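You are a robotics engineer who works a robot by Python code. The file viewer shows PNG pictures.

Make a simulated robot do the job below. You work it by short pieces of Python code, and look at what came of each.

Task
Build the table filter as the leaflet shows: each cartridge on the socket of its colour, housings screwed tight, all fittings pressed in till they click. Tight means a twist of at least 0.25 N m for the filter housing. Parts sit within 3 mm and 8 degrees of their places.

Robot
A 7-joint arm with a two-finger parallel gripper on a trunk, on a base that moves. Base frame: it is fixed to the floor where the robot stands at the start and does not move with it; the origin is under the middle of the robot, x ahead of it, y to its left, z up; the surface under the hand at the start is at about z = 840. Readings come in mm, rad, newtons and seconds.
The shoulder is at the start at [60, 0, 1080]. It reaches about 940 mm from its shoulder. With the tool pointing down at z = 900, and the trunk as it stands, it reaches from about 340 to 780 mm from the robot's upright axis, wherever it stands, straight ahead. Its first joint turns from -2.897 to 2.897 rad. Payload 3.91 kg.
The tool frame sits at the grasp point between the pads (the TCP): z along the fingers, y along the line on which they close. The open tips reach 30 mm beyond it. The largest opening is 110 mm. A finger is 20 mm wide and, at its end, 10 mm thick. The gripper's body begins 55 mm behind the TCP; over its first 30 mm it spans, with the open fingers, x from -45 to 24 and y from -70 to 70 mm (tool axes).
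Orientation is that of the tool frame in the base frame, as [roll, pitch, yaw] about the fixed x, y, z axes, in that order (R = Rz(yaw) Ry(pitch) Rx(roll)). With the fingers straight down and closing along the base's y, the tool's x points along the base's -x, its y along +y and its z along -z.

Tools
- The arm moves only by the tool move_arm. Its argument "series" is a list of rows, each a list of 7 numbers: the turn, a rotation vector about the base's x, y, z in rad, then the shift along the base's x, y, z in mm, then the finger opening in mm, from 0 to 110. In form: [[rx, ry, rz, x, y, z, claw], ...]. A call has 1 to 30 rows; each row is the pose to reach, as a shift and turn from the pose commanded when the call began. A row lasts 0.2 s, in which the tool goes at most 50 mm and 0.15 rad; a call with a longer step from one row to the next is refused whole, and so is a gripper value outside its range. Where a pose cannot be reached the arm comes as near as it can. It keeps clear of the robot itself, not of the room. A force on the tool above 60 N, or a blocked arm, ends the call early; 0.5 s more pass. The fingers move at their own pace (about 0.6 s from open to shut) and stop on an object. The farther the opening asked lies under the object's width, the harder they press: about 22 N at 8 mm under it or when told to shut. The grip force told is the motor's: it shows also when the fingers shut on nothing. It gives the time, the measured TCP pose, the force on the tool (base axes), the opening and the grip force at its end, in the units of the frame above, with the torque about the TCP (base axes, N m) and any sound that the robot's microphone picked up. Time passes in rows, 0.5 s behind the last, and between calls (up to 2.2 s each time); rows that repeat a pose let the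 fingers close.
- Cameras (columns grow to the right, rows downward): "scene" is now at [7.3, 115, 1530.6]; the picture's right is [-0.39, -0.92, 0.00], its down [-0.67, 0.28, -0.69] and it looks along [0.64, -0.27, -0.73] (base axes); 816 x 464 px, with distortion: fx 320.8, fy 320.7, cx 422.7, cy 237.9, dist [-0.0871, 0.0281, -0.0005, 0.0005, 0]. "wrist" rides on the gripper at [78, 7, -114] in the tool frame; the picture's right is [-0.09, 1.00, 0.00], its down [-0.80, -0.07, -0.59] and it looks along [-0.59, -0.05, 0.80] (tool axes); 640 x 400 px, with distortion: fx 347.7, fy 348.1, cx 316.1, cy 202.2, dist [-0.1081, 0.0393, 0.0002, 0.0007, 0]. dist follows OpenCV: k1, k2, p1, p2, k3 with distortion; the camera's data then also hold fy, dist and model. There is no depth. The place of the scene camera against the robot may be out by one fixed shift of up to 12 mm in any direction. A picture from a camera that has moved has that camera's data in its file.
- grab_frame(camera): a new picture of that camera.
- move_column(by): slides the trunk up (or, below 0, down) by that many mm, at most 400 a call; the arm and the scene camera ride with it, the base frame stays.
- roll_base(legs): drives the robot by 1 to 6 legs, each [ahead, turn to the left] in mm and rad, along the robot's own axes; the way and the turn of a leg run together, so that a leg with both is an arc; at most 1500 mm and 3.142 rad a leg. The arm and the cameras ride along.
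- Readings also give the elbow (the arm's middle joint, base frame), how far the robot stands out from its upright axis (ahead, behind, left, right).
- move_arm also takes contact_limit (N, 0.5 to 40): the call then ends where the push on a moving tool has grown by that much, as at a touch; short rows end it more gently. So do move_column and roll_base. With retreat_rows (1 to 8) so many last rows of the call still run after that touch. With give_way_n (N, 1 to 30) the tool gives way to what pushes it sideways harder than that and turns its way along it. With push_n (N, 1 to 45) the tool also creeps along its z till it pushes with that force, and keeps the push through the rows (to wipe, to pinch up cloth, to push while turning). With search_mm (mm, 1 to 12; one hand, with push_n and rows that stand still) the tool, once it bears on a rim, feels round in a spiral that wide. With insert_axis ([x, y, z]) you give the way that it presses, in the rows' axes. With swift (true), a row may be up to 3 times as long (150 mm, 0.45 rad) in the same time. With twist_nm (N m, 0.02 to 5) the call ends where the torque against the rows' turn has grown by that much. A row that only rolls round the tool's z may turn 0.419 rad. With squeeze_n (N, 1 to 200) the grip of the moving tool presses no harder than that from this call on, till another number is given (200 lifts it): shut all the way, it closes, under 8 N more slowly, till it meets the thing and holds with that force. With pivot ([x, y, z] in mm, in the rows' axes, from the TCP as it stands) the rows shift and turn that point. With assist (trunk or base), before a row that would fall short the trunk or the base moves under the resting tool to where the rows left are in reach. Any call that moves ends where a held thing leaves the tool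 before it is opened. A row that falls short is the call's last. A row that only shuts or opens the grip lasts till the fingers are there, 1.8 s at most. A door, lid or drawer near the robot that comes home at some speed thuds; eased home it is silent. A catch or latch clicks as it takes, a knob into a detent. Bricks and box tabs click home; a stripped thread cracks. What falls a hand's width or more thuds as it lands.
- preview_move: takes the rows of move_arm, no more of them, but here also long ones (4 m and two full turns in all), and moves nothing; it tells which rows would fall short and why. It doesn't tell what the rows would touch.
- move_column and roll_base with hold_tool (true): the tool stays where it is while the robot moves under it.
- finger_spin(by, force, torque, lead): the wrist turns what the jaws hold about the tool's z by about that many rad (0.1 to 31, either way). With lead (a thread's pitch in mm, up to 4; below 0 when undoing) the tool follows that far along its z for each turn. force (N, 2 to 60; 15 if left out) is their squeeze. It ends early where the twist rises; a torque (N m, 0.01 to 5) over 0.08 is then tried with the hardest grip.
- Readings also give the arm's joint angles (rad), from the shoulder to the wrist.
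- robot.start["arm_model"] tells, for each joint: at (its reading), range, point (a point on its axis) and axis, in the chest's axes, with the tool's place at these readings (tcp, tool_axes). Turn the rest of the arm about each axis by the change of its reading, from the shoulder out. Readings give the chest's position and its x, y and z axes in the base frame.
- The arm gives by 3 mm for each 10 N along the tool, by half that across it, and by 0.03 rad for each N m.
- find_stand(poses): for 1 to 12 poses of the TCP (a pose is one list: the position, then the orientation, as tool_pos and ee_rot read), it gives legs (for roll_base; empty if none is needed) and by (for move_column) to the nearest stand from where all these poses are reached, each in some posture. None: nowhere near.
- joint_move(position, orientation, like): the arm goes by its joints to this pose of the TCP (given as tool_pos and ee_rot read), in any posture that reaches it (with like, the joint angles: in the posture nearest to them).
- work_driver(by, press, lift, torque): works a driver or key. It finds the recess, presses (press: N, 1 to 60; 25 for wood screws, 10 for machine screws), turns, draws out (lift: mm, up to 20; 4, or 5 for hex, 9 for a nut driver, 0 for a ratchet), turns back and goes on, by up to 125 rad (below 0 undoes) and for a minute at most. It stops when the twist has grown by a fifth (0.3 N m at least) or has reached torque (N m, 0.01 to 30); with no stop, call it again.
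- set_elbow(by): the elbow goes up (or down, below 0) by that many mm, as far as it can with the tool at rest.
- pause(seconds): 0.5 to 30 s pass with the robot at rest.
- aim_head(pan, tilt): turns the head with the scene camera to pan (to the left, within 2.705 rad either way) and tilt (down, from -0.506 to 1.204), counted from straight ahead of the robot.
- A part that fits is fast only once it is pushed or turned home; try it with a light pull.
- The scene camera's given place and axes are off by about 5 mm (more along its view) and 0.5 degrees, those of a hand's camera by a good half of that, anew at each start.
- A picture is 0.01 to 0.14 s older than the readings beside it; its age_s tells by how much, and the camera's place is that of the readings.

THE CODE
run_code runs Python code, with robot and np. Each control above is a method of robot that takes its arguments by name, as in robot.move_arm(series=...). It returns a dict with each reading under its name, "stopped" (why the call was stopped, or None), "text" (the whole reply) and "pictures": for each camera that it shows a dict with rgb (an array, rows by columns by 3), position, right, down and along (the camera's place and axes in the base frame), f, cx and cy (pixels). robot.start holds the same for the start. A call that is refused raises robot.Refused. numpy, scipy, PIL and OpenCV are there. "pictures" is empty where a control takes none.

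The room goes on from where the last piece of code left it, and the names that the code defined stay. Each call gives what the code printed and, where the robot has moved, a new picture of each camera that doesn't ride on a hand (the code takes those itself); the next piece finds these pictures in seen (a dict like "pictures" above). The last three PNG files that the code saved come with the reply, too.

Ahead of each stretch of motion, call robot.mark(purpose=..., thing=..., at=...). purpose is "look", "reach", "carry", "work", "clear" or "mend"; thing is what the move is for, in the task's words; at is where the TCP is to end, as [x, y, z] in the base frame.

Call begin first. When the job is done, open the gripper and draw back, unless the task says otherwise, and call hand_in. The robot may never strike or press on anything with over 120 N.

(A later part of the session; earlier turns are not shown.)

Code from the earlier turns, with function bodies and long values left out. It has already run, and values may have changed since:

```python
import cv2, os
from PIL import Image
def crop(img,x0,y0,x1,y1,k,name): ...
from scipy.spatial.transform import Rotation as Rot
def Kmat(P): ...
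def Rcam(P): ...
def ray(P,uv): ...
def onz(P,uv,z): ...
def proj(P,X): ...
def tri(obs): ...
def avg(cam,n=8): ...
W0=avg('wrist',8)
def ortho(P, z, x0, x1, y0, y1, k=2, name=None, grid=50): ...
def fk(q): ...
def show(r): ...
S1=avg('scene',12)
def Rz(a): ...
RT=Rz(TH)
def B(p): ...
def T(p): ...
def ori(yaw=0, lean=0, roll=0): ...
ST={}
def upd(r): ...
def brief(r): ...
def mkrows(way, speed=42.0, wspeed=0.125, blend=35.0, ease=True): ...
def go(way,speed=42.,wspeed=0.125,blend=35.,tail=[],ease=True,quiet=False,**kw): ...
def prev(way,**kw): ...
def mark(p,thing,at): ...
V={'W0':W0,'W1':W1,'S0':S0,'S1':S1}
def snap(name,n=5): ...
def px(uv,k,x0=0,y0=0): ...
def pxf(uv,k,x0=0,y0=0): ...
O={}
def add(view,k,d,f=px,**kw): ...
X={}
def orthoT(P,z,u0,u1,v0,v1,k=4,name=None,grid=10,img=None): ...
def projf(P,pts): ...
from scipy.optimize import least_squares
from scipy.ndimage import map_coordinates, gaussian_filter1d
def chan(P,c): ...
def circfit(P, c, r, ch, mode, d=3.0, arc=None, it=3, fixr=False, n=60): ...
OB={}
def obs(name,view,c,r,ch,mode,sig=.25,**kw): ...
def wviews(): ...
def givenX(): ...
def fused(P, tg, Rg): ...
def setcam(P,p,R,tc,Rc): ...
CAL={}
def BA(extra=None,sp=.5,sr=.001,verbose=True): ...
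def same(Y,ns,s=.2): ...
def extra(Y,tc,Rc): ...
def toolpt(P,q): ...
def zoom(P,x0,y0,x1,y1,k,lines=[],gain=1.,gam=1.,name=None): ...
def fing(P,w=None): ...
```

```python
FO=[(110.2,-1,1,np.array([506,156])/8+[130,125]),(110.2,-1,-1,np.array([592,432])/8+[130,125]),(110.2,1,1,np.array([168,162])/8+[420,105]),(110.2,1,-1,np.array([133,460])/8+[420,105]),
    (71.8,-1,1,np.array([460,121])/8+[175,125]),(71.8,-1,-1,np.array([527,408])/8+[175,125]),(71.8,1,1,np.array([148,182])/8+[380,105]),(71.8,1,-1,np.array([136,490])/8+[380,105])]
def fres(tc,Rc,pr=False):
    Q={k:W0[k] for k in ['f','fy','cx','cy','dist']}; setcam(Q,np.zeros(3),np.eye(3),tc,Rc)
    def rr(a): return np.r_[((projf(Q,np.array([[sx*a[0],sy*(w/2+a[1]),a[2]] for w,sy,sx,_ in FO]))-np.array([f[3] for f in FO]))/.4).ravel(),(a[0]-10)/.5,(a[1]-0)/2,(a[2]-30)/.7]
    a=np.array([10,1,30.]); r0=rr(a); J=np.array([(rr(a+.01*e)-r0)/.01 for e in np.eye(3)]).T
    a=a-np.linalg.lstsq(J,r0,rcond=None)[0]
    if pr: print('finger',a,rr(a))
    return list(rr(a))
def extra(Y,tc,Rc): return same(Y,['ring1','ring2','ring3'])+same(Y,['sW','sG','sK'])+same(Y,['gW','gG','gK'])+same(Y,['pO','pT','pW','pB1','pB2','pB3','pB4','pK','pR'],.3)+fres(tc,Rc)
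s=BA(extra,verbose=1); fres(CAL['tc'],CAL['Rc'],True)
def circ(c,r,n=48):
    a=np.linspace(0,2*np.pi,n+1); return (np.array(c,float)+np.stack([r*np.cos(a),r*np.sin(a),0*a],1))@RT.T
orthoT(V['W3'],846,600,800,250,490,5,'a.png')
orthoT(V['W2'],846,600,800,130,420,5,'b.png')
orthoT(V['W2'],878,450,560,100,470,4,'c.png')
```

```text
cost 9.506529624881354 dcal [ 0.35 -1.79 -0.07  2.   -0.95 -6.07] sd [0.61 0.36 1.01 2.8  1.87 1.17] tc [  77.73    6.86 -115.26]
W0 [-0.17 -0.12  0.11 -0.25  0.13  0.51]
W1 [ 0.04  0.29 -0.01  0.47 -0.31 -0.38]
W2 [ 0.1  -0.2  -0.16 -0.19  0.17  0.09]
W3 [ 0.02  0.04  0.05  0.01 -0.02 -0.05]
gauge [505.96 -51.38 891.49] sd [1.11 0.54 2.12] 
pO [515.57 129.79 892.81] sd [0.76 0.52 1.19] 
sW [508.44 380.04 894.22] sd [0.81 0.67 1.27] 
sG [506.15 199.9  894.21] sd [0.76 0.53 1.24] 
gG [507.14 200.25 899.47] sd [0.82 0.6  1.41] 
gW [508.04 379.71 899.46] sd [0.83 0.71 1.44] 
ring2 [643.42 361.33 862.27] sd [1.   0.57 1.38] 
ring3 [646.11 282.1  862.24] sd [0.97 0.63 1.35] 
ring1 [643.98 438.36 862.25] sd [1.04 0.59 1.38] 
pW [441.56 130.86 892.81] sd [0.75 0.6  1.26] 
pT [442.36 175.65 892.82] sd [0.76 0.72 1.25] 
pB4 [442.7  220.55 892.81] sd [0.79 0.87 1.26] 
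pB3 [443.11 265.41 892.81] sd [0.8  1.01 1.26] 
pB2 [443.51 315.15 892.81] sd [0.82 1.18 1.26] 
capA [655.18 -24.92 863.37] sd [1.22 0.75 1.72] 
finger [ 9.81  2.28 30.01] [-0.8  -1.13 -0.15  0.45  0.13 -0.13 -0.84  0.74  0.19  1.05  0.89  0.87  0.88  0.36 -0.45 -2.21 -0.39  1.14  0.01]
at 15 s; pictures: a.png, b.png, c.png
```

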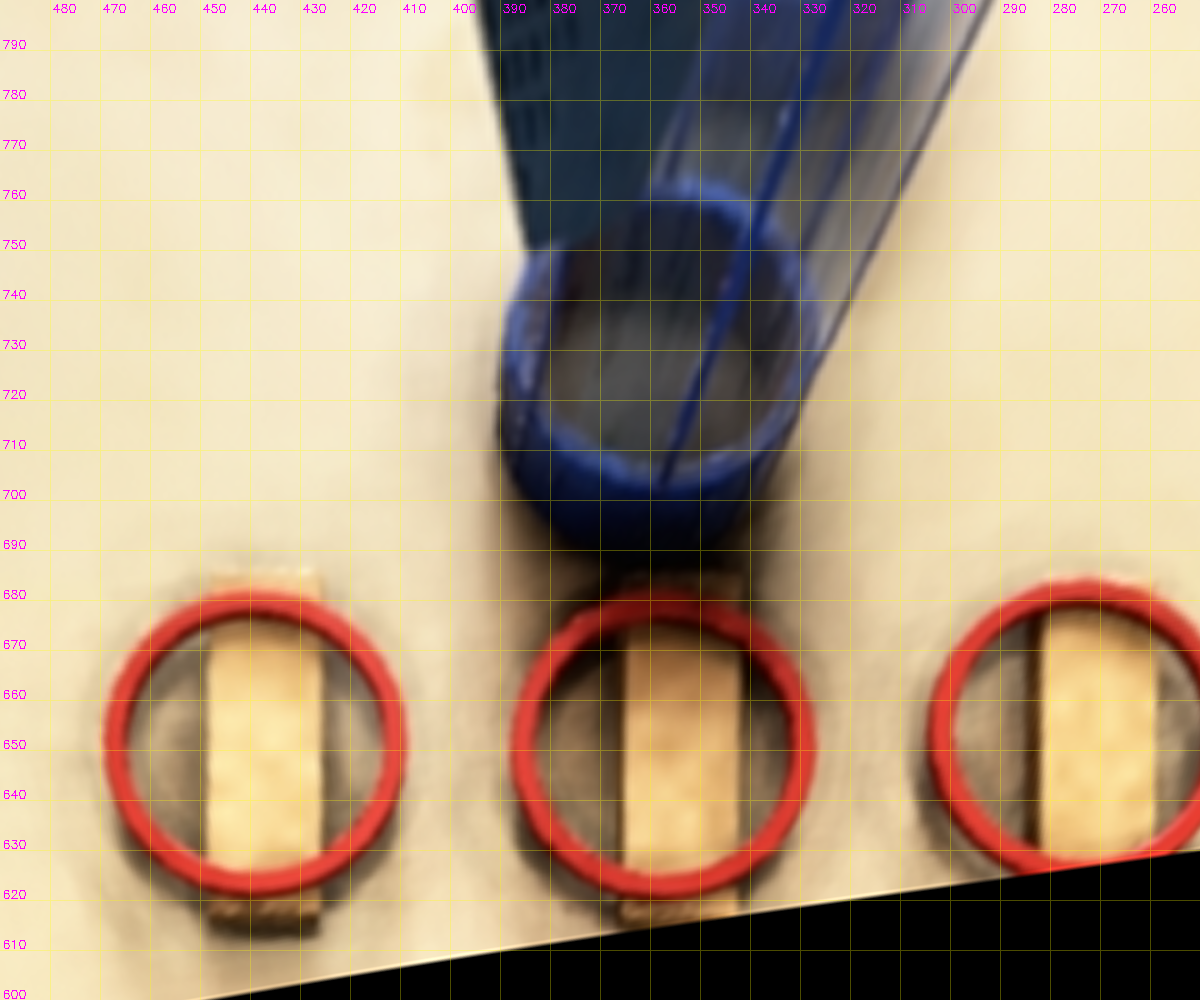

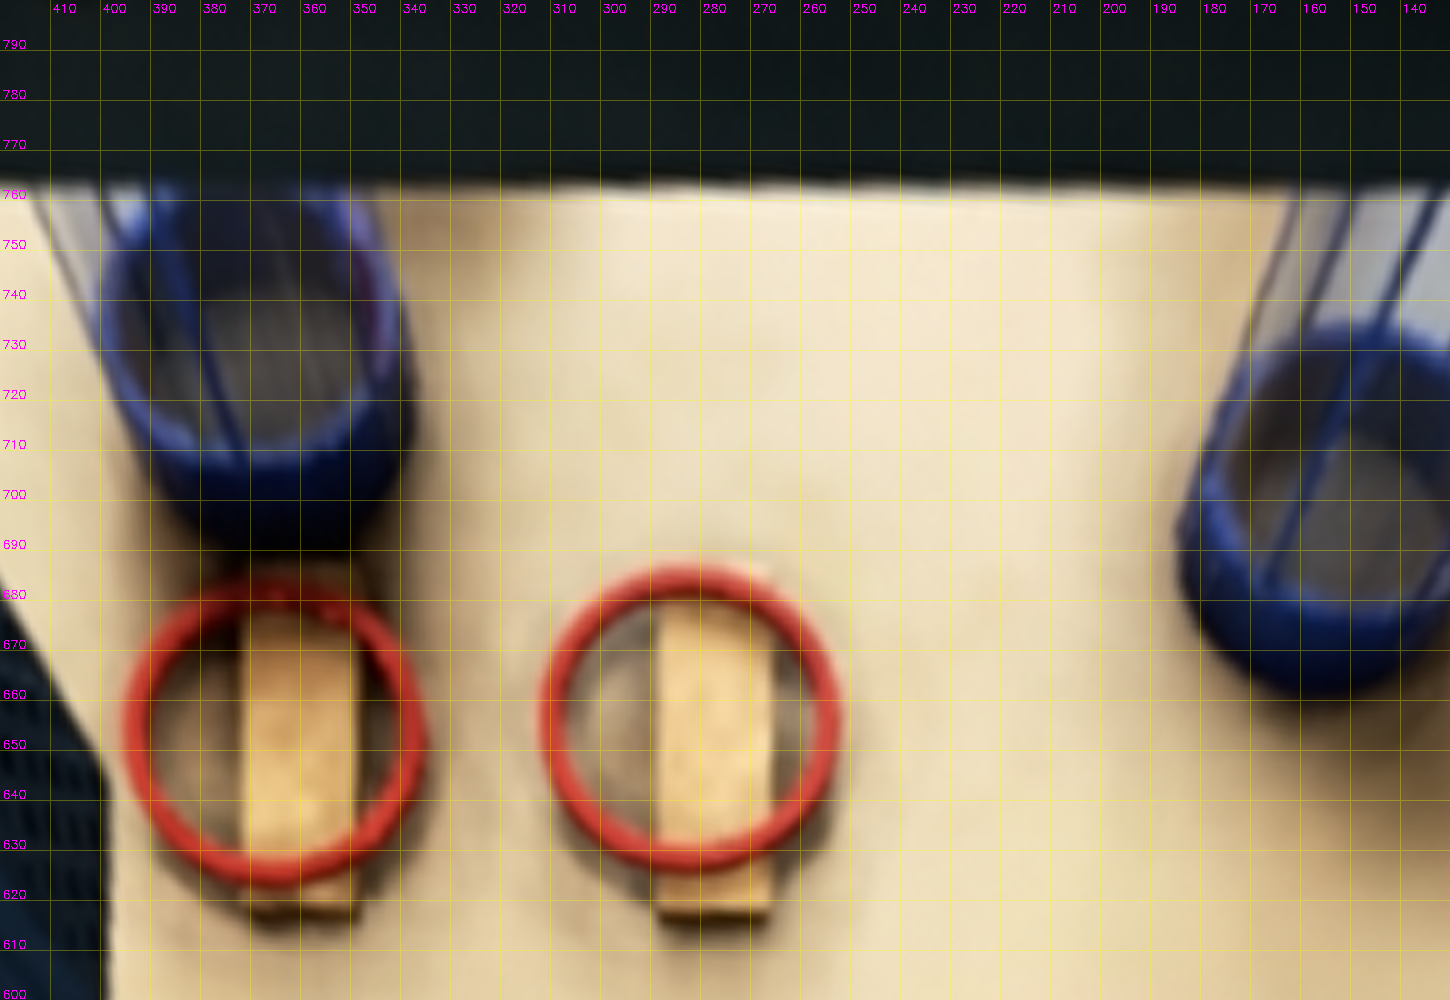

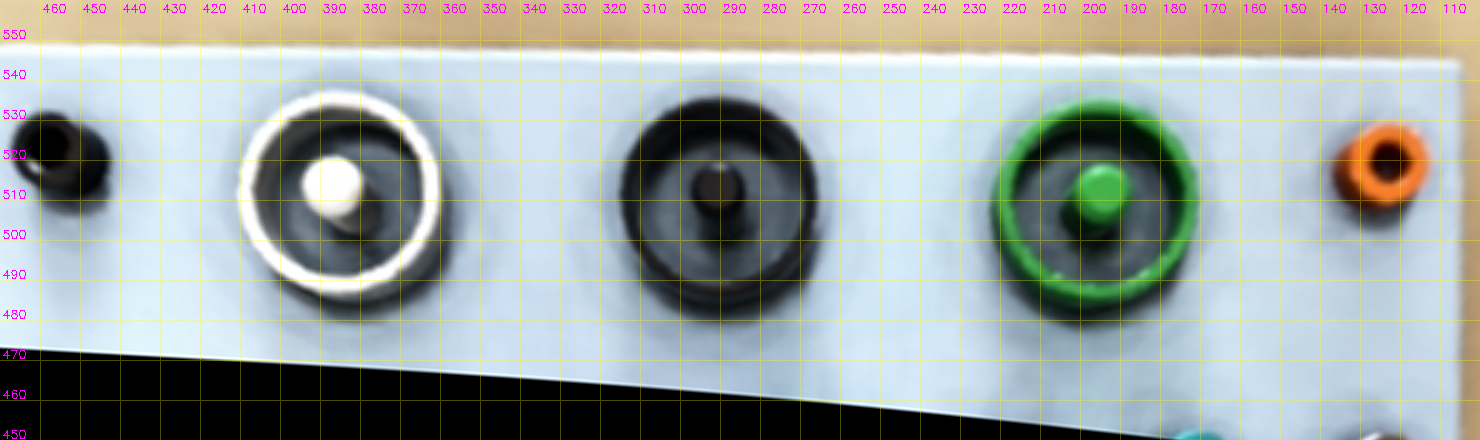

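```python
x,res=tri([(V['W2'],px((1238,325),2.3)),(V['W3'],pxf((578,540),2.3,y0=120))]); print('leaflet corner',T(x),res)
x,res=tri([(V['W2'],px((362,264),2.3)),(V['W1'],px((954,265),2.3)),(V['W0'],px((30,688),6,400,80))]); print('base corner',T(x),res)
# leaflet right edge in W3: second point
d=ray(V['W3'],pxf((596,100),2.3,y0=120)); o=V['W3']['position']
for z in (900,930,960): print(T(o+d*(z-o[2])/d[2]))
S2=avg('scene',8); V['S2']=S2
# calibrate scene camera against the hand camera's points
SP=[('sW',(269,553)),('sG',(616,549)),('pO',(745,530)),('pT',(683,657)),('pW',(772,653)),('pB4',(593,661)),('pB2',(399,665)),('ring1',(175,388)),('ring2',(306,385)),('ring3',(440,378)),('gauge',(1080,530)),('capA',(937,351))]
so=np.array([px(uv,4.5,340,165) for n,uv in SP]); sx=np.array([B(X[n]) for n,uv in SP])
S1.setdefault('pos0',np.array(S1['position'])); S1.setdefault('R0',Rcam(S1))
def scam(a):
    Q=dict(S1); setcam(Q,S1['pos0']+a[:3],Rot.from_rotvec(a[3:]*1e-3).as_matrix()@S1['R0'],np.zeros(3),np.eye(3)); return Q
s=least_squares(lambda a:np.r_[((projf(scam(a),sx)-so)/.3).ravel(),a[:3]/7,a[3:]/9],np.zeros(6)); print(s.x,s.fun[:-6]*.3)
S1.update(scam(s.x)); SCAL=s.x
for k in ['position','right','down','along']: S2[k]=S1[k]
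for n,uv in dict(pR=(123,669),pK=(135,542),pB1=(307,667),pB3=(501,664)).items(): print(n,T(onz(S1,px(uv,4.5,340,165),892.8)))
print('leaflet TR ray',[T(onz(S1,px((1232,43),7,165,138),z)) for z in (1050,1100,1130)], T(onz(S1,px((1296,866),7,165,138),846)))
L=[circ((715,363,849),28.5)]+[circ((715,363,z),28.5) for z in (970,990)]+[circ((687,156,849),28.5)]+[circ((687,156,z),28.5) for z in (970,990)]
zoom(S1,380,165,540,265,9,L,name='a.png')
zoom(S2,320,120,440,270,7,[],name='b.png')
```

```text
leaflet corner [621.31 511.07 853.12] [array([-0.3,  0.5]), array([ 0.5, -0.7])]
base corner [544.7  107.   878.84] [array([ 0.1, -0.3]), array([-0.4, -0. ]), array([0.1, 0.4])]
[817.29 560.54 900.  ]
[778.78 543.56 930.  ]
[740.26 526.58 960.  ]
[-0.07  4.98  7.67  3.07 13.08 -7.2 ] [-0.09  0.16  0.05 -0.52  0.02 -0.43 -0.08 -0.06  0.03  0.33 -0.15 -0.3   0.25 -0.02  0.09  0.12 -0.14  0.17 -0.33  0.14  0.06  0.37  0.26  0.1 ]
pR [445.6 450.9 892.8]
pK [518.62 449.86 892.8 ]
pB1 [443.96 360.74 892.8 ]
pB3 [442.16 265.7  892.8 ]
leaflet TR ray [array([ 866.4 ,  534.26, 1050.  ]), array([ 788.65,  514.33, 1100.  ]), array([ 742.  ,  502.37, 1130.  ])] [624.25 516.22 846.  ]
at 15 s; pictures: a.png, b.png
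```

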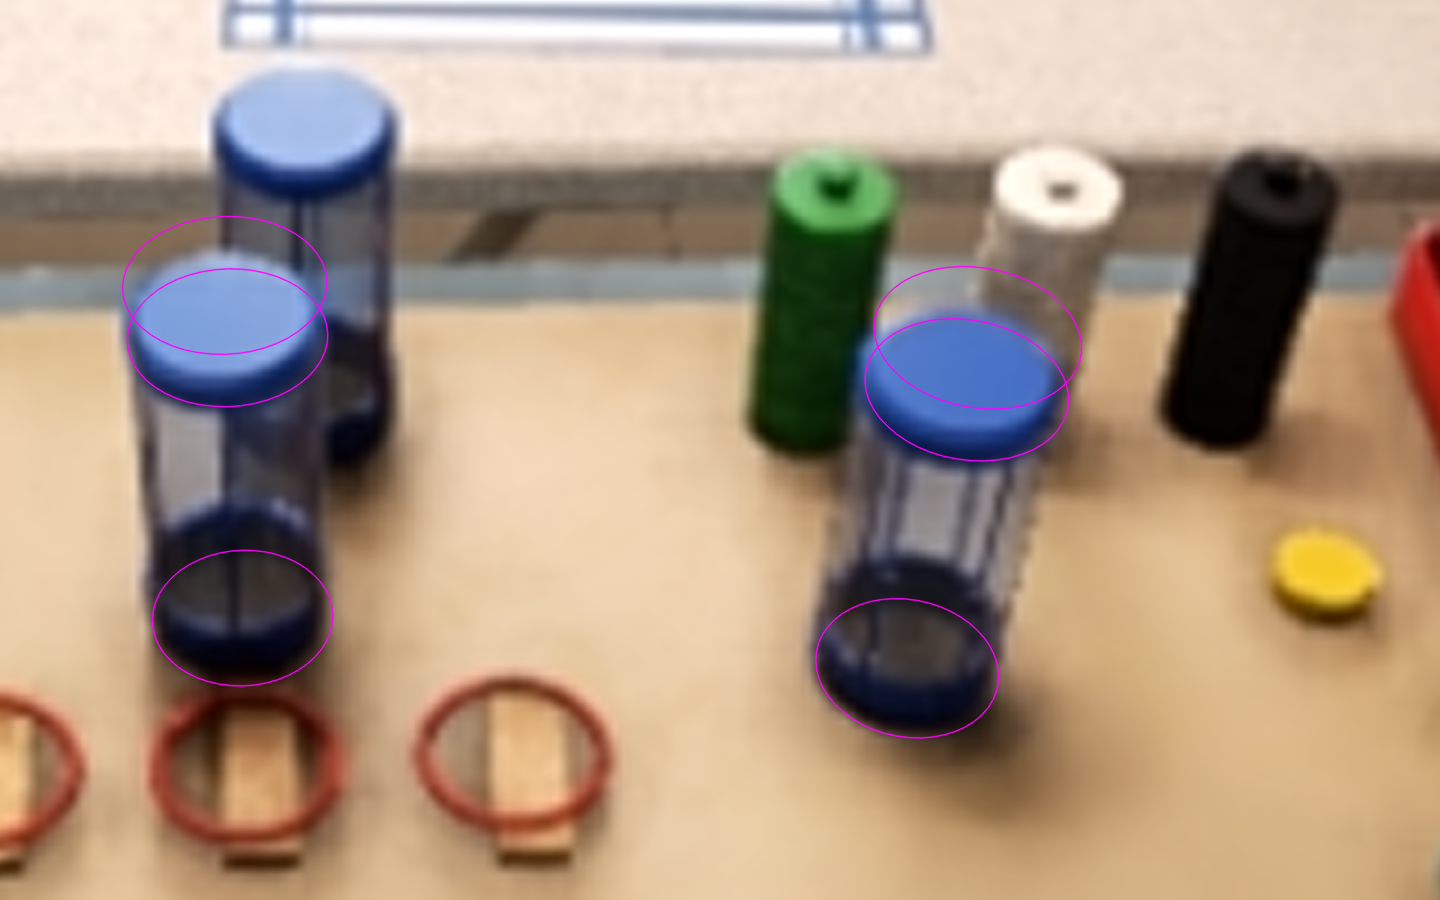

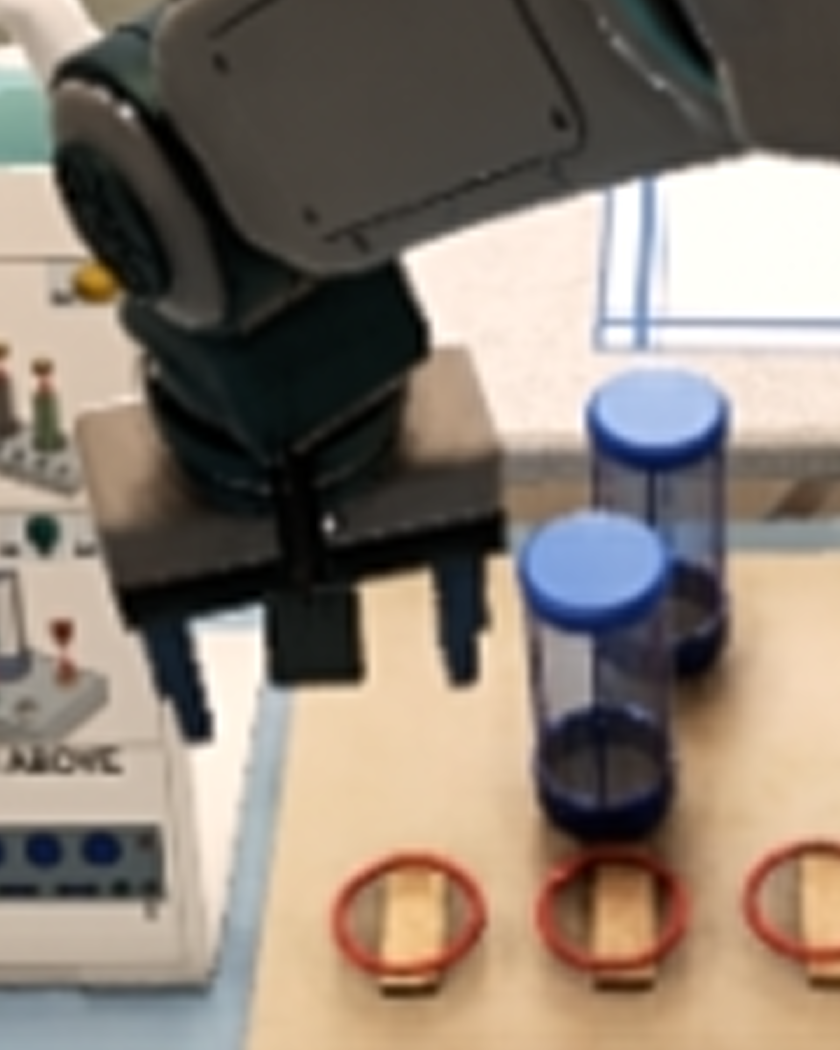

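```python
def snap(name,n=4):
    P=avg('wrist',n);P['tp']=ST['p'].copy();P['tR']=ST['R'].copy();P['w']=ST['w'];P['pos0']=np.array(P['position'],float);P['R0']=Rcam(P)
    setcam(P,*fused(P,CAL['tg'],CAL['Rg']),CAL['tc'],CAL['Rc']);V[name]=P;return P
def tcp_for(pt,R,q): return np.array(pt,float)-RT.T@R@np.array(q,float)
RL=ori(0,12)
g1=tcp_for(X['ring1'],RL,(0,0,27)); print(g1)
mark('reach','O-ring',g1)
go([(g1+[-6,0,30],RL,66)],speed=35)
P=snap('W4'); print(T(P['fp']))
obs('ring1','W4',X['ring1'],26.5,'red','ridge',d=4)
zoom(P,0,0,640,280,2.3,[circ(X['ring1'],26.5)],name='c.png')
```

```text
[638.37 438.36 888.66]
t=16.5 uvz [631.62 437.66 918.  ] rpy [  0.21 -12.15   0.33] F [-0.5  1.2 -0.4] M [ 0.   -0.01 -0.01] w 66.7 g 0.0 stop: None ["joints allow a turn about the tool's z of: [3.316, -4.363]"]
[631.71 437.41 917.84]
ring1 W4 [643.67 439.52 862.25] r=26.46 sg=0.07 n=60
at 17 s; pictures: scene, c.png
```

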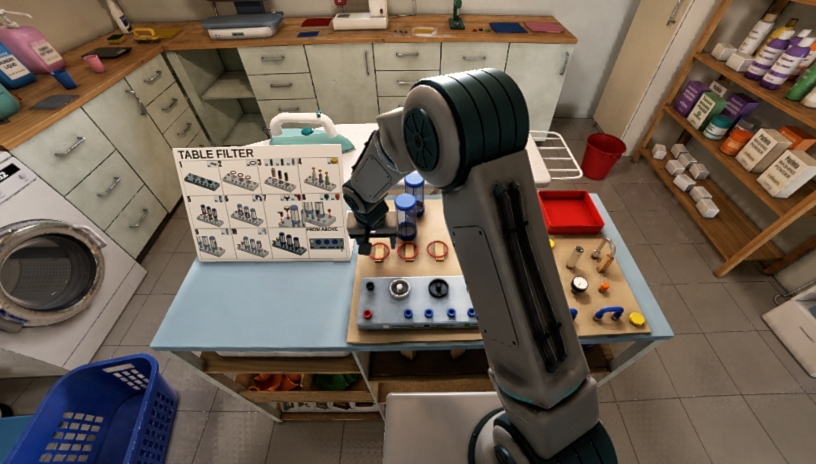

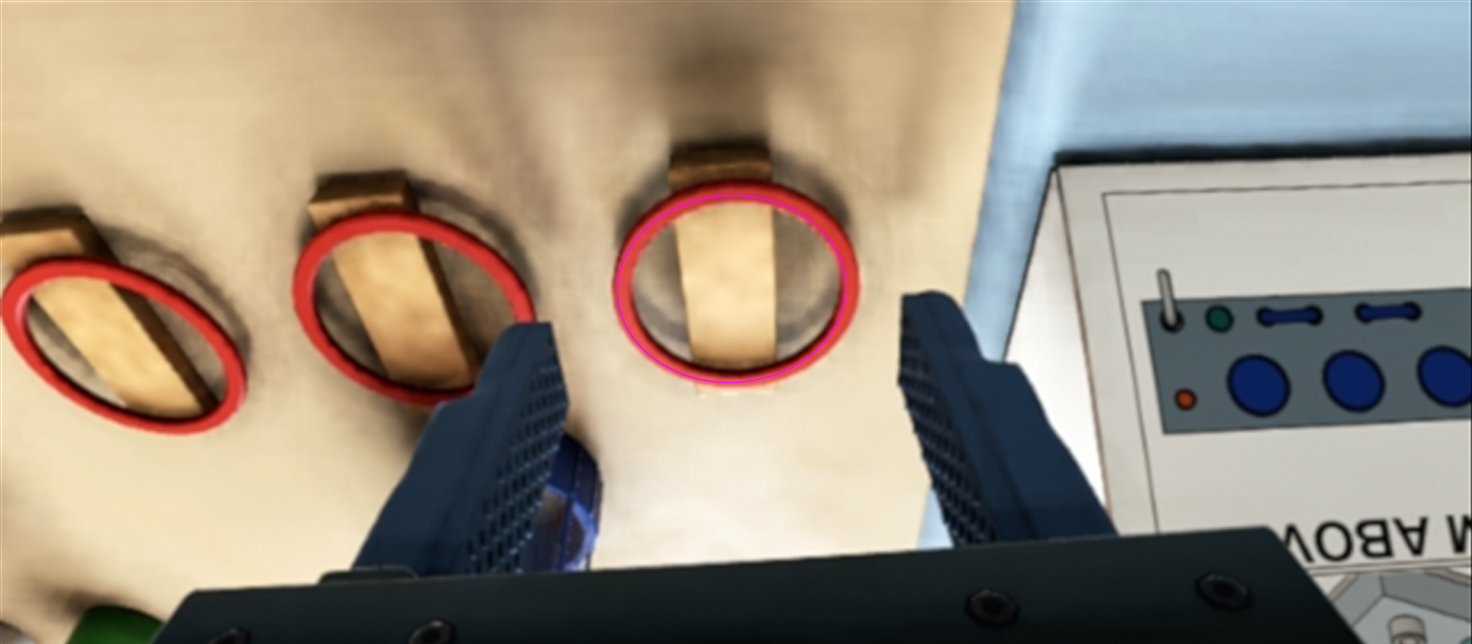

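```python
obs('ring2','W4',X['ring2'],26.5,'red','ridge',d=4,sig=.3)
obs('ring3','W4',X['ring3'],26.5,'red','ridge',d=4,sig=.4)
s=BA(extra,verbose=2)
P=V['W4']; print(T(P['fp']))
# rectify the top view using the leaflet's plane (leaning back) 
def undist(P,uv): return cv2.undistortPoints(np.array([uv],float),Kmat(P),np.array(P['dist']))[0]
P=V['W3']
c3=np.array([pxf(q,5,0,130) for q in [(701,673),(1184,770),(1177,931),(708,830)]])
H=cv2.getPerspectiveTransform(np.array([[0,0],[364,0],[364,116],[0,116]],'f'),undist(P,c3).astype('f'))
gx,gy=np.meshgrid(np.arange(-20,384,1/3.5),np.arange(-15,160,1/3.5)); q=cv2.perspectiveTransform(np.stack([gx,gy],-1).astype('f'),H)
uv,_=cv2.projectPoints(np.c_[q.reshape(-1,2),np.ones(gx.size)].astype(float),np.zeros(3),np.zeros(3),Kmat(P),np.array(P['dist']))
uv=uv.reshape(gx.shape+(2,)).astype('f'); Image.fromarray(cv2.remap(P['rgb'],uv[...,0],uv[...,1],cv2.INTER_CUBIC)).save('a.png')
```

```text
ring2 W4 [643.18 362.53 862.27] r=26.58 sg=0.12 n=46
ring3 W4 [645.81 283.27 862.24] r=26.52 sg=0.09 n=54
cost 10.52510155721398 dcal [ 0.18 -1.84 -0.01  2.56 -0.2  -5.74] sd [0.54 0.31 1.   2.27 1.64 1.12] tc [  77.52    6.71 -115.14]
W0 [-0.16 -0.18  0.07 -0.35  0.16  0.47]
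W1 [ 0.04  0.27 -0.07  0.37 -0.21 -0.45]
W2 [ 0.11 -0.05 -0.11 -0.06  0.14  0.18]
W3 [ 0.12  0.44  0.09  0.24 -0.08 -0.03]
W4 [-0.12 -0.48  0.02 -0.08  0.02  0.01]
gauge [505.99 -51.27 891.07] sd [1.07 0.52 2.1 ] {'W0': [-0.1, 0.1], 'W1': [0.0, -0.1]}
pO [515.62 130.03 892.37] sd [0.7  0.47 1.12] {'W0': [-0.0, 0.0], 'W1': [0.0, -0.1], 'W2': [-0.0, 0.1]}
sW [508.46 380.49 893.88] sd [0.75 0.61 1.18] {'W0': [0.0, -0.1], 'W2': [-0.0, 0.1]}
sG [506.18 200.18 893.86] sd [0.7  0.48 1.15] {'W1': [0.0, 0.0], 'W2': [-0.0, -0.0]}
gG [507.17 200.53 899.11] sd [0.76 0.56 1.35] {'W1': [0.0, -0.0], 'W2': [-0.0, 0.0]}
gW [508.07 380.17 899.11] sd [0.77 0.65 1.38] {'W2': [0.0, 0.0]}
ring2 [643.6  361.87 861.77] sd [0.84 0.46 1.18] {'W1': [-0.0, 0.0], 'W2': [-0.0, -0.1], 'W3': [0.1, 0.1], 'W4': [-0.0, -0.0]}
ring3 [646.26 282.54 861.73] sd [0.8  0.56 1.15] {'W1': [-0.0, 0.1], 'W2': [0.1, -0.1], 'W3': [-0.1, -0.0], 'W4': [0.1, 0.0]}
ring1 [644.13 439.04 861.74] sd [0.86 0.43 1.18] {'W3': [0.1, 0.0], 'W4': [-0.0, 0.0]}
pW [441.56 131.1  892.38] sd [0.7  0.56 1.2 ] {'W1': [0.0, 0.0]}
pT [442.37 175.97 892.38] sd [0.71 0.67 1.19] {'W0': [0.1, -0.0], 'W1': [-0.2, 0.3]}
pB4 [442.71 220.93 892.38] sd [0.74 0.82 1.2 ] {'W0': [0.0, 0.0]}
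pB3 [443.12 265.86 892.38] sd [0.76 0.95 1.2 ] {'W0': [0.0, 0.0]}
pB2 [443.52 315.68 892.38] sd [0.78 1.11 1.2 ] {'W0': [0.0, 0.0]}
capA [655.41 -24.76 862.64] sd [1.16 0.71 1.6 ] {'W0': [-0.1, 0.0], 'W1': [0.1, -0.0], 'W2': [-0.0, -0.0]}
[631.74 436.96 917.89]
Traceback (most recent call last):
  File "code16", line 10, in <module>
    H=cv2.getPerspectiveTransform(np.array([[0,0],[364,0],[364,116],[0,116]],'f'),undist(P,c3).astype('f'))
cv2.error: OpenCV(4.12.0) /io/opencv/modules/imgproc/src/imgwarp.cpp:3565: error: (-215:Assertion failed) src.checkVector(2, CV_32F) == 4 && dst.checkVector(2, CV_32F) == 4 in function 'getPerspectiveTransform'
at 17 s; pictures: none, as the robot has not moved
```

```python
def trust(P): ST['p']=P['fp'].copy(); ST['R']=P['fR'].copy()
trust(V['W4'])
g1=tcp_for(X['ring1'],RL,(0,0,26.5)); print(g1)
mark('reach','O-ring',g1)
go([(g1+[-1,0,10],RL,66),(g1,RL,66)],speed=18,tail=[0],squeeze_n=12)
P=snap('W5'); print(T(P['fp']))
c,rr,sg,n=circfit(P,X['ring1'],26.5,'red','ridge',d=4); print(c,rr,sg,n,'in tool',P['fR'].T@(B(c)-P['fp']))
zoom(P,200,60,440,260,5,[circ(c,rr)],name='c.png')
Q=V['W3']
H=cv2.getPerspectiveTransform(np.array([[0,0],[364,0],[364,116],[0,116]],'f'),cv2.undistortPoints(c3.reshape(-1,1,2),Kmat(Q),np.array(Q['dist'])).reshape(4,2).astype('f'))
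gx,gy=np.meshgrid(np.arange(-20,384,1/3.5),np.arange(-15,160,1/3.5)); q=cv2.perspectiveTransform(np.stack([gx,gy],-1).astype('f'),H)
uv,_=cv2.projectPoints(np.c_[q.reshape(-1,2),np.ones(gx.size)].astype(float),np.zeros(3),np.zeros(3),Kmat(Q),np.array(Q['dist']))
uv=uv.reshape(gx.shape+(2,)).astype('f'); Image.fromarray(cv2.remap(Q['rgb'],uv[...,0],uv[...,1],cv2.INTER_CUBIC)).save('a.png')
```

```text
[638.62 439.04 887.66]
t=18.5 uvz [638.81 439.82 887.6 ] rpy [  0.15 -12.03  -0.13] F [-0.57  0.13 -0.4 ] M [-0.    0.04 -0.03] w 57.2 g 10.4 stop: None ["joints allow a turn about the tool's z of: [3.316, -4.363]"]
[638.52 439.94 887.34]
[644.37 440.44 861.74] 26.471033932341744 0.3738917796936567 60 in tool [-0.36  0.45 26.26]
at 19 s; pictures: scene, c.png, a.png
```

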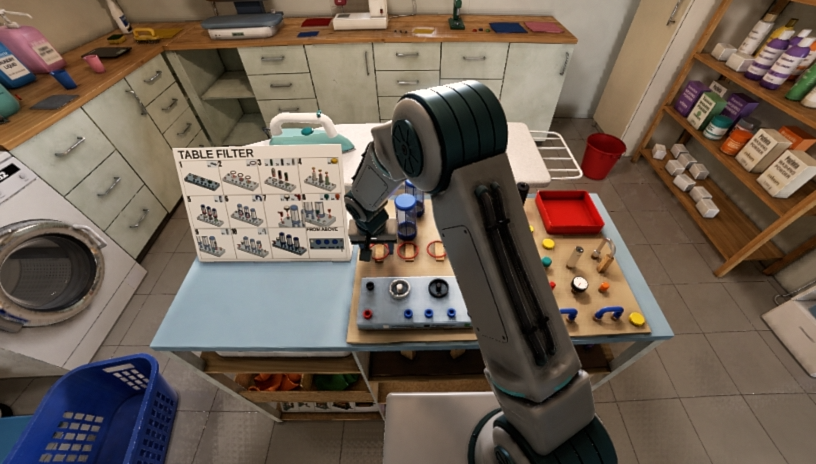

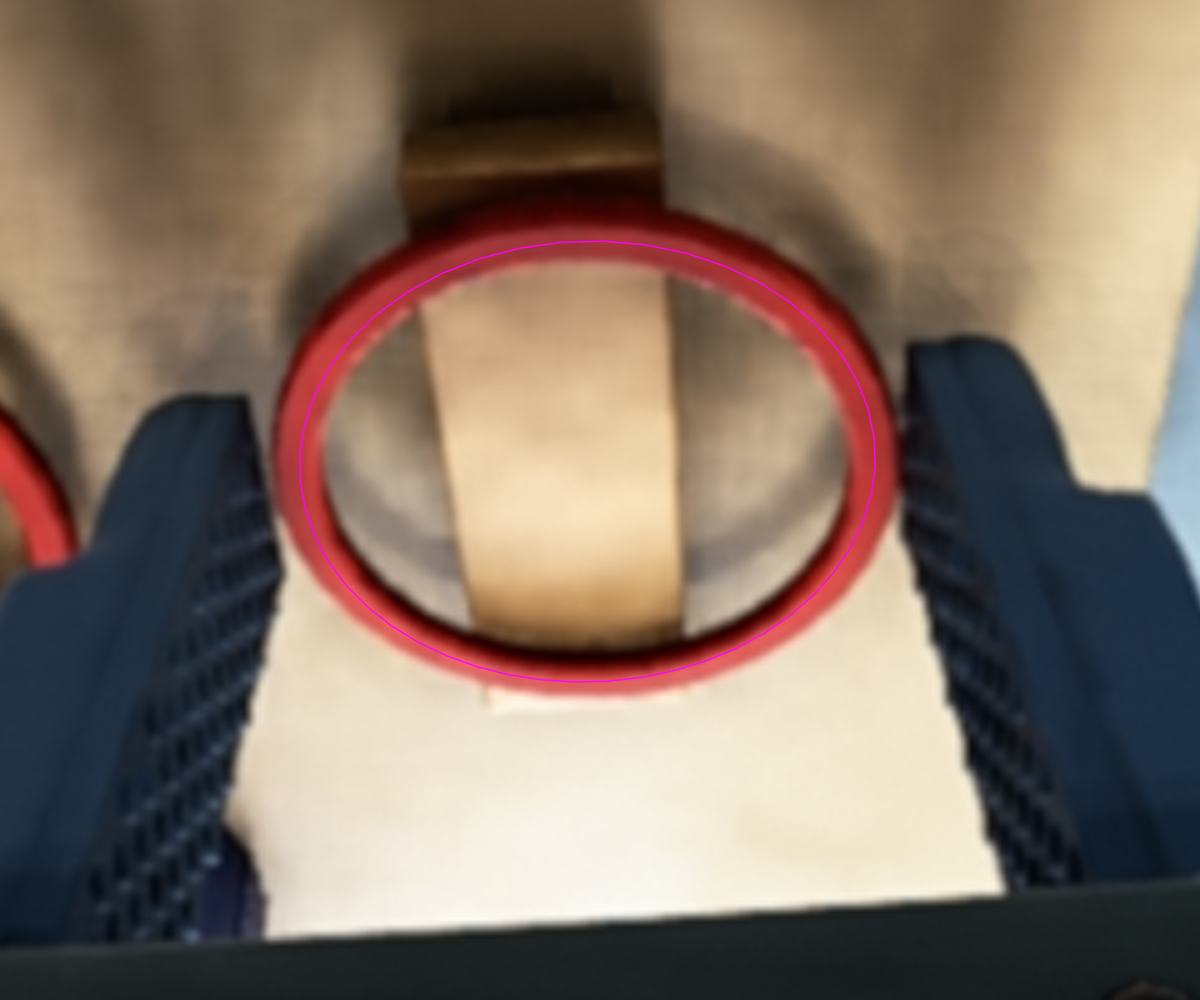

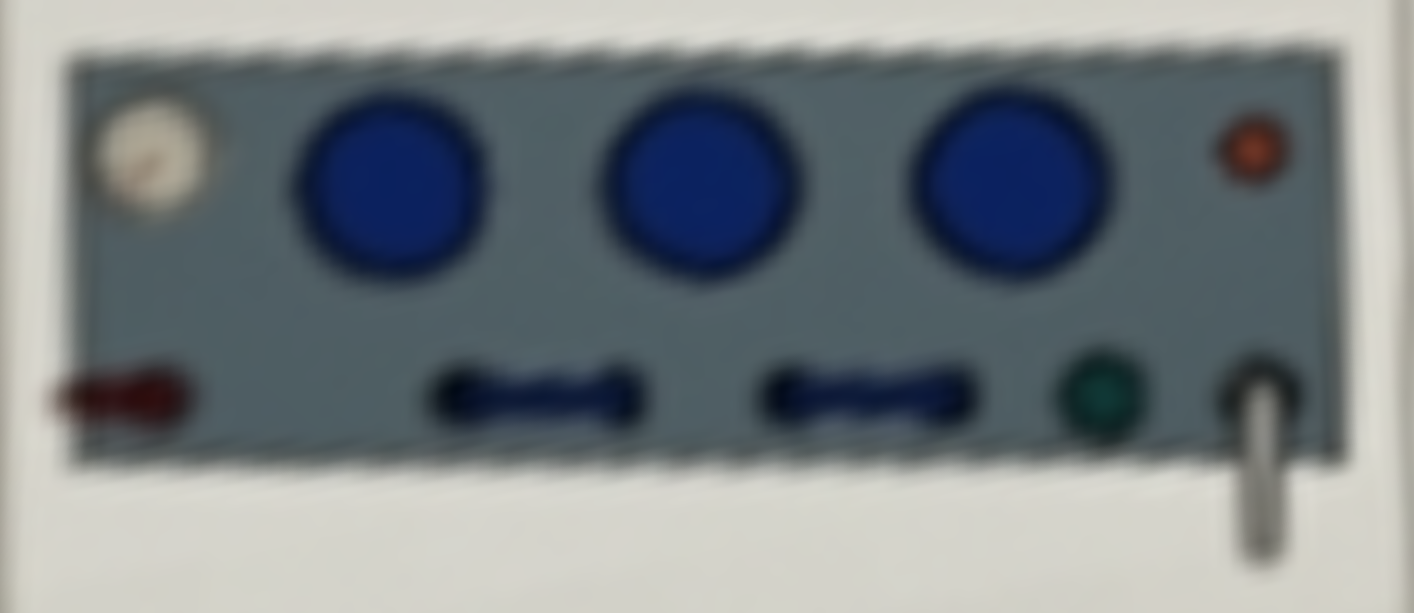

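```python
qh=P['fR'].T@(B(c)-P['fp']); trust(P)
sW=X['sW'].copy()
tgt=tcp_for([sW[0],sW[1],905],RL,qh)
mark('carry','O-ring',tcp_for([sW[0],sW[1],883],RL,qh))
p0=T(ST['p'])
go([(p0+[-8,0,62],RL,0),(tgt+[0,0,25],RL,0,25),(tgt,RL,0)],speed=36)
P=snap('W6'); print(T(P['fp']))
ch=T(toolpt(P,qh)[0]); c,rr,sg,n=circfit(P,ch,26.5,'red','ridge',d=4); print(ch,c,rr,sg,n)
zoom(P,100,40,540,260,3.3,[circ(X['sW'],22.3),circ(X['gW'],6.5)],name='c.png')
zoom(P,220,60,420,230,7,[],name='a.png')
```

```text
t=20.5 uvz [502.12 379.56 930.2 ] rpy [ -0.32 -12.15  -0.18] F [ 0.44 -0.38  1.  ] M [-0.03 -0.02  0.  ] w 57.2 g 10.6 stop: None ["joints allow a turn about the tool's z of: [3.491, -4.712]"]
[502.55 379.38 930.02]
[508.41 379.62 904.41] [508.42 379.57 904.41] 26.51630370838902 0.27226776214981785 60
at 21 s; pictures: scene, c.png, a.png
```

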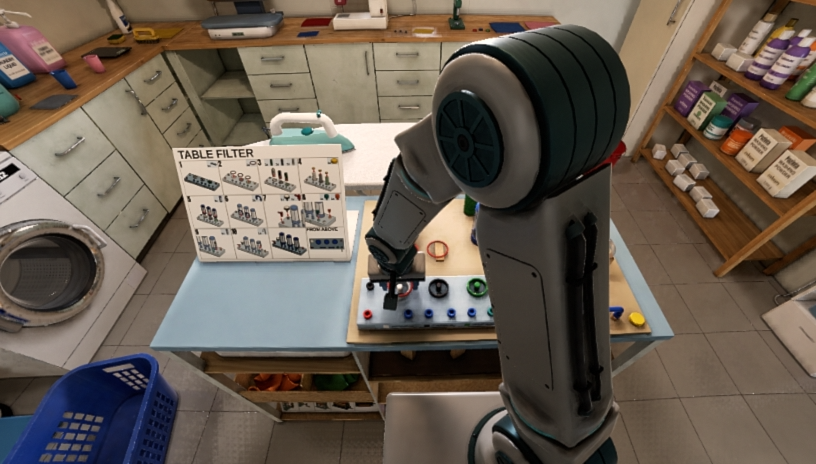

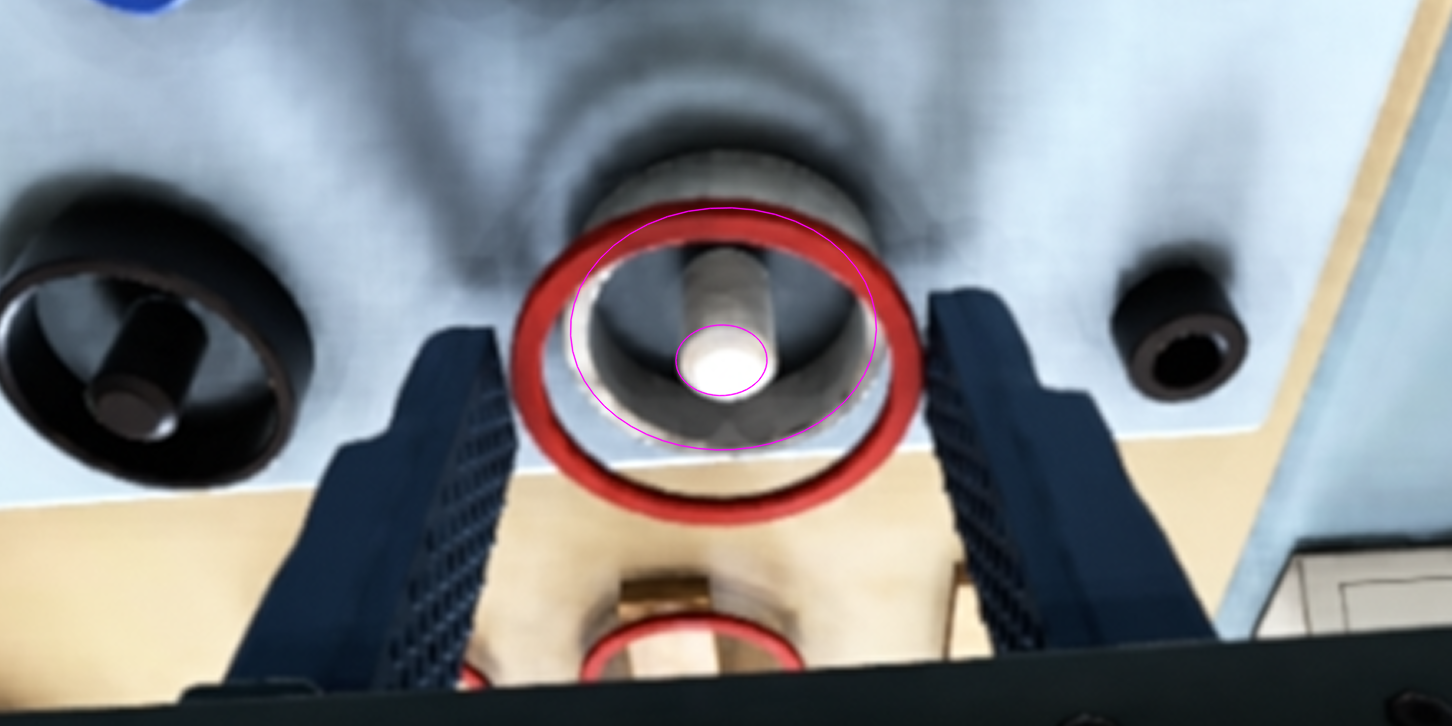

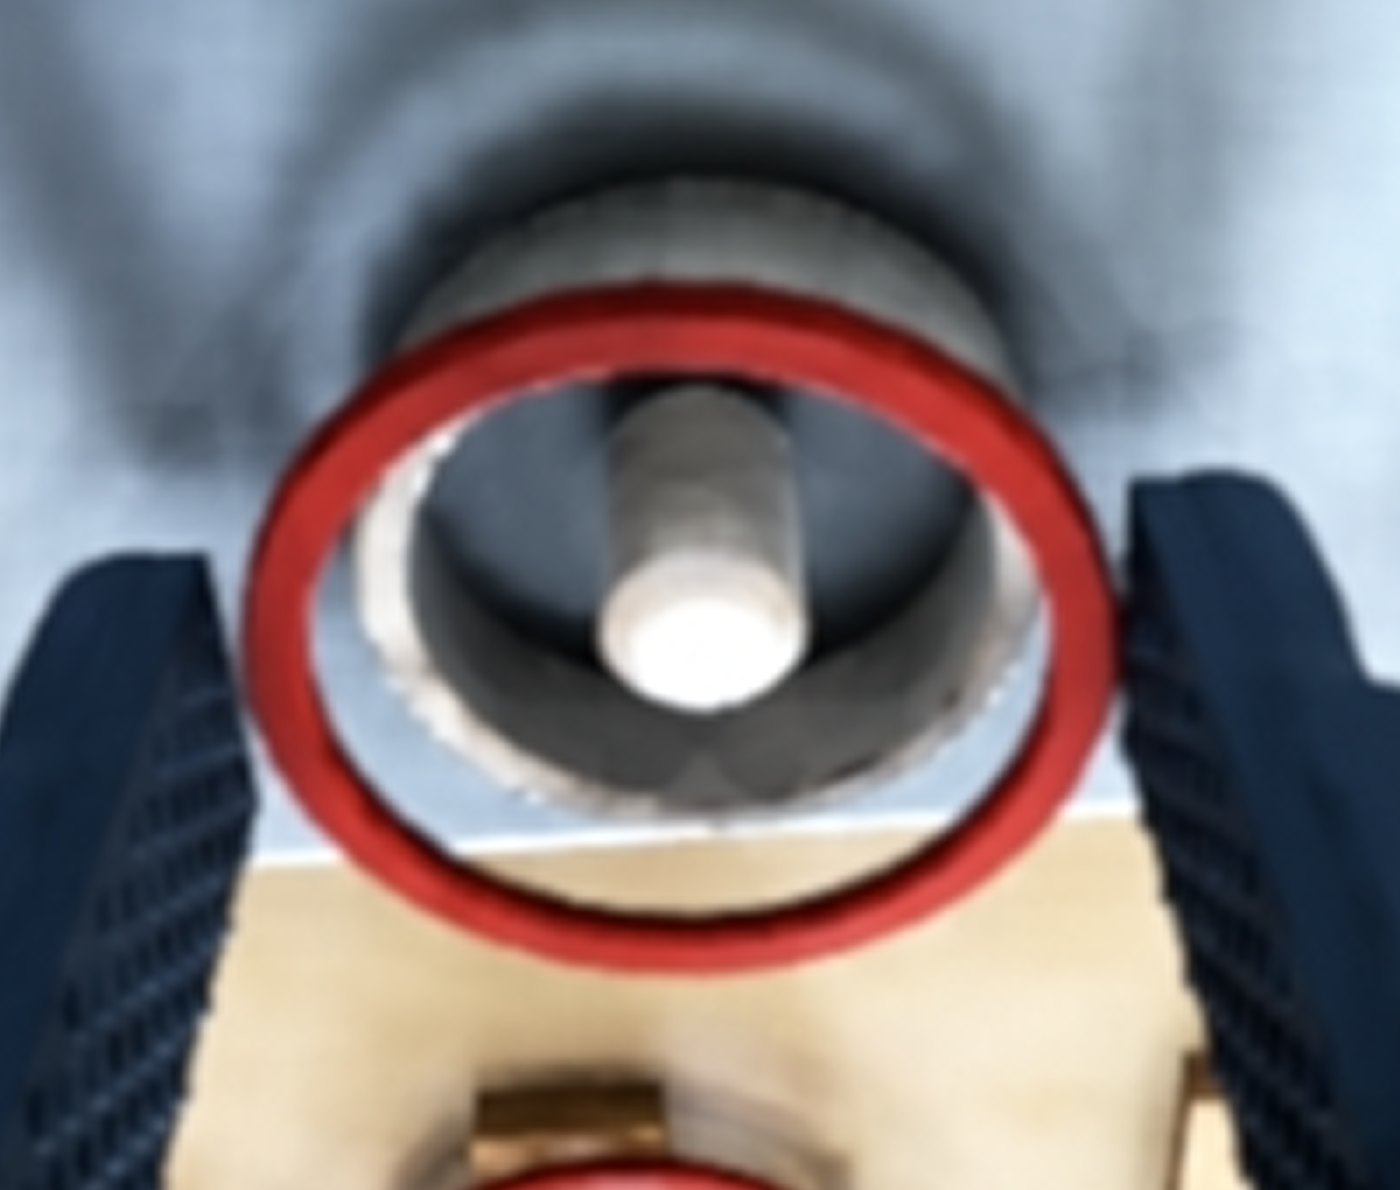

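```python
P=V['W6']
print('ring outer',circfit(P,ch,28.7,'G','up',d=1.5))
print('ring inner',circfit(P,ch,24.3,'G','down',d=1.5))
print('ring outer W5',circfit(V['W5'],T(toolpt(V['W5'],qh)[0]),28.7,'G','up',d=1.5),T(toolpt(V['W5'],qh)[0]))
print('ring inner W5',circfit(V['W5'],T(toolpt(V['W5'],qh)[0]),24.3,'G','down',d=1.5))
print('spigot far',circfit(P,X['gW']-[0,0,1],6.5,'lum','down',d=2,arc=(-100,100)))
print('socket bottom',circfit(P,[508.5,380.5,879],23.5,'lum','down',d=2,arc=(135,225),fixr=True))
print('socket inner rim',circfit(P,X['sW'],20.5,'lum','up',d=1.5,arc=(-100,100)))
print('pK',circfit(P,[518.6,450,892.4],9.5,'lum','up',d=2,arc=(-80,110)))
a=orthoT(P,893.9,475,545,345,415,10,grid=5); b=orthoT(P,879,475,545,345,415,10,grid=5); Image.fromarray(np.hstack([a,b])).save('a.png')
```

```text
ring outer (array([507.69, 379.64, 904.41]), 29.226530369716993, 0.38125677100988936, 56)
ring inner (array([506.93, 379.72, 904.41]), 23.765699155698705, 0.2171482068302494, 53)
ring outer W5 (array([643.73, 440.5 , 861.74]), 29.194302826346654, 0.4145606551968813, 50) [644.37 440.44 861.74]
ring inner W5 (array([642.85, 440.47, 861.74]), 23.696462914846077, 0.47913019698056014, 60)
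spigot far (array([509.34, 380.96, 898.11]), 7.028203767589262, 0.06203613370064526, 60)
socket bottom (array([509.81, 381.02, 879.  ]), 23.5, 0.1148883376593734, 60)
socket inner rim (array([510.12, 381.32, 893.88]), 20.247451643894685, 0.4313476121200617, 60)
pK (array([518.96, 450.85, 892.4 ]), 9.136273582771913, 0.06908415401350204, 60)
at 21 s; pictures: a.png
```

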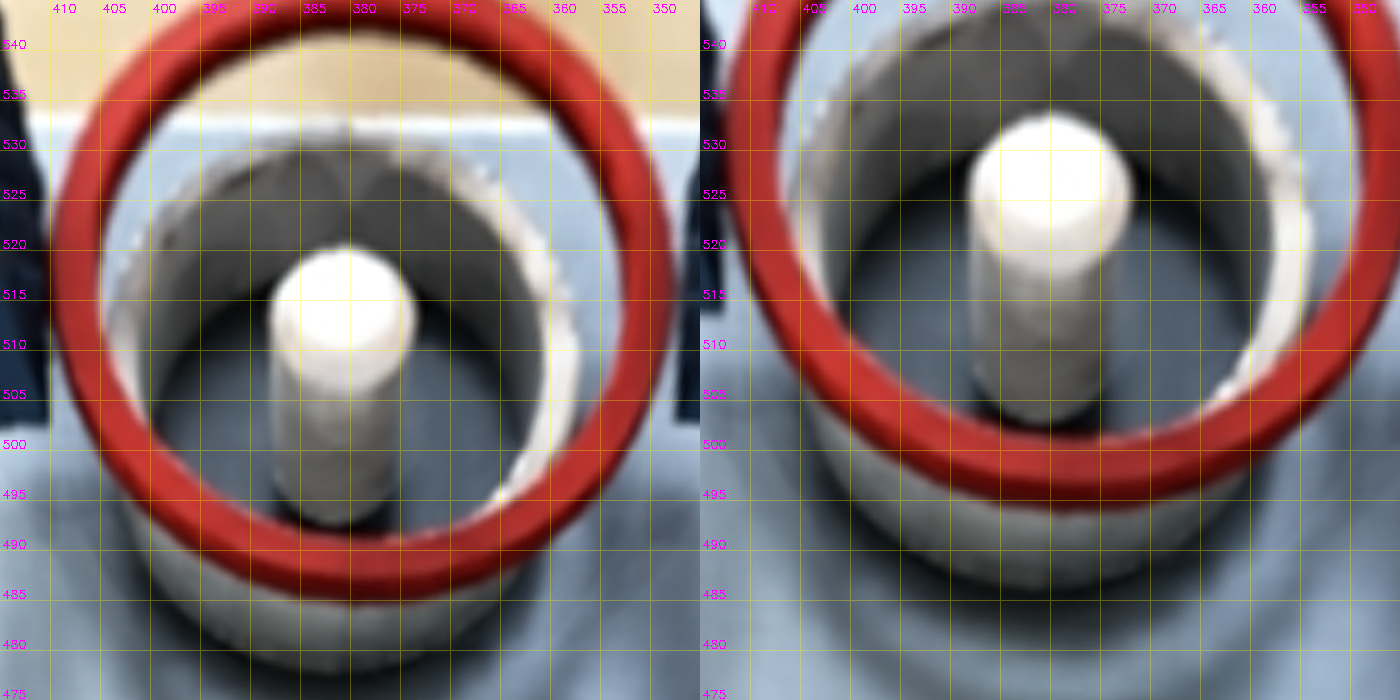

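```python
trust(V['W6']); p0=T(ST['p'])
d=np.array([1.0,1.3,0])
mark('carry','O-ring',p0+d+[0,0,-18])
go([(p0+d+[0,0,-5],RL,0,2),(p0+d+[0,0,-18],RL,0)],speed=5,contact_limit=4)
P=snap('W7'); print(T(P['fp']))
ch=T(toolpt(P,qh)[0]); print(ch,circfit(P,ch,26.5,'red','ridge',d=4))
print('spigot far',circfit(P,X['gW']-[0,0,1],6.5,'lum','down',d=2,arc=(-100,100)))
zoom(P,220,60,420,230,6,[],name='a.png')
```

```text
t=22.1 uvz [504.01 379.87 917.4 ] rpy [  0.26 -12.03  -0.07] F [-0.63 -0.63  1.3 ] M [ 0.03 -0.02  0.01] w 57.2 g 10.1 stop: stopped in row 6: the force on the tool changed by as much as was asked; the commanded pose now lies on the row's line, as far along as the tool got ["joints allow a turn about the tool's z of: [3.491, -4.712]", "stopped in row 6: the force on the tool changed by as much as was asked; the commanded pose now lies on the row's line, as far along as the tool got"]
[503.11 380.39 917.22]
[508.98 380.9  891.62] (array([512.03, 380.33, 891.62]), 25.427656552722254, 1.8370889705597653, 31)
spigot far (array([507.72, 380.35, 898.11]), 6.959150059610025, 0.07601542922920074, 60)
at 22 s; pictures: scene, a.png
```

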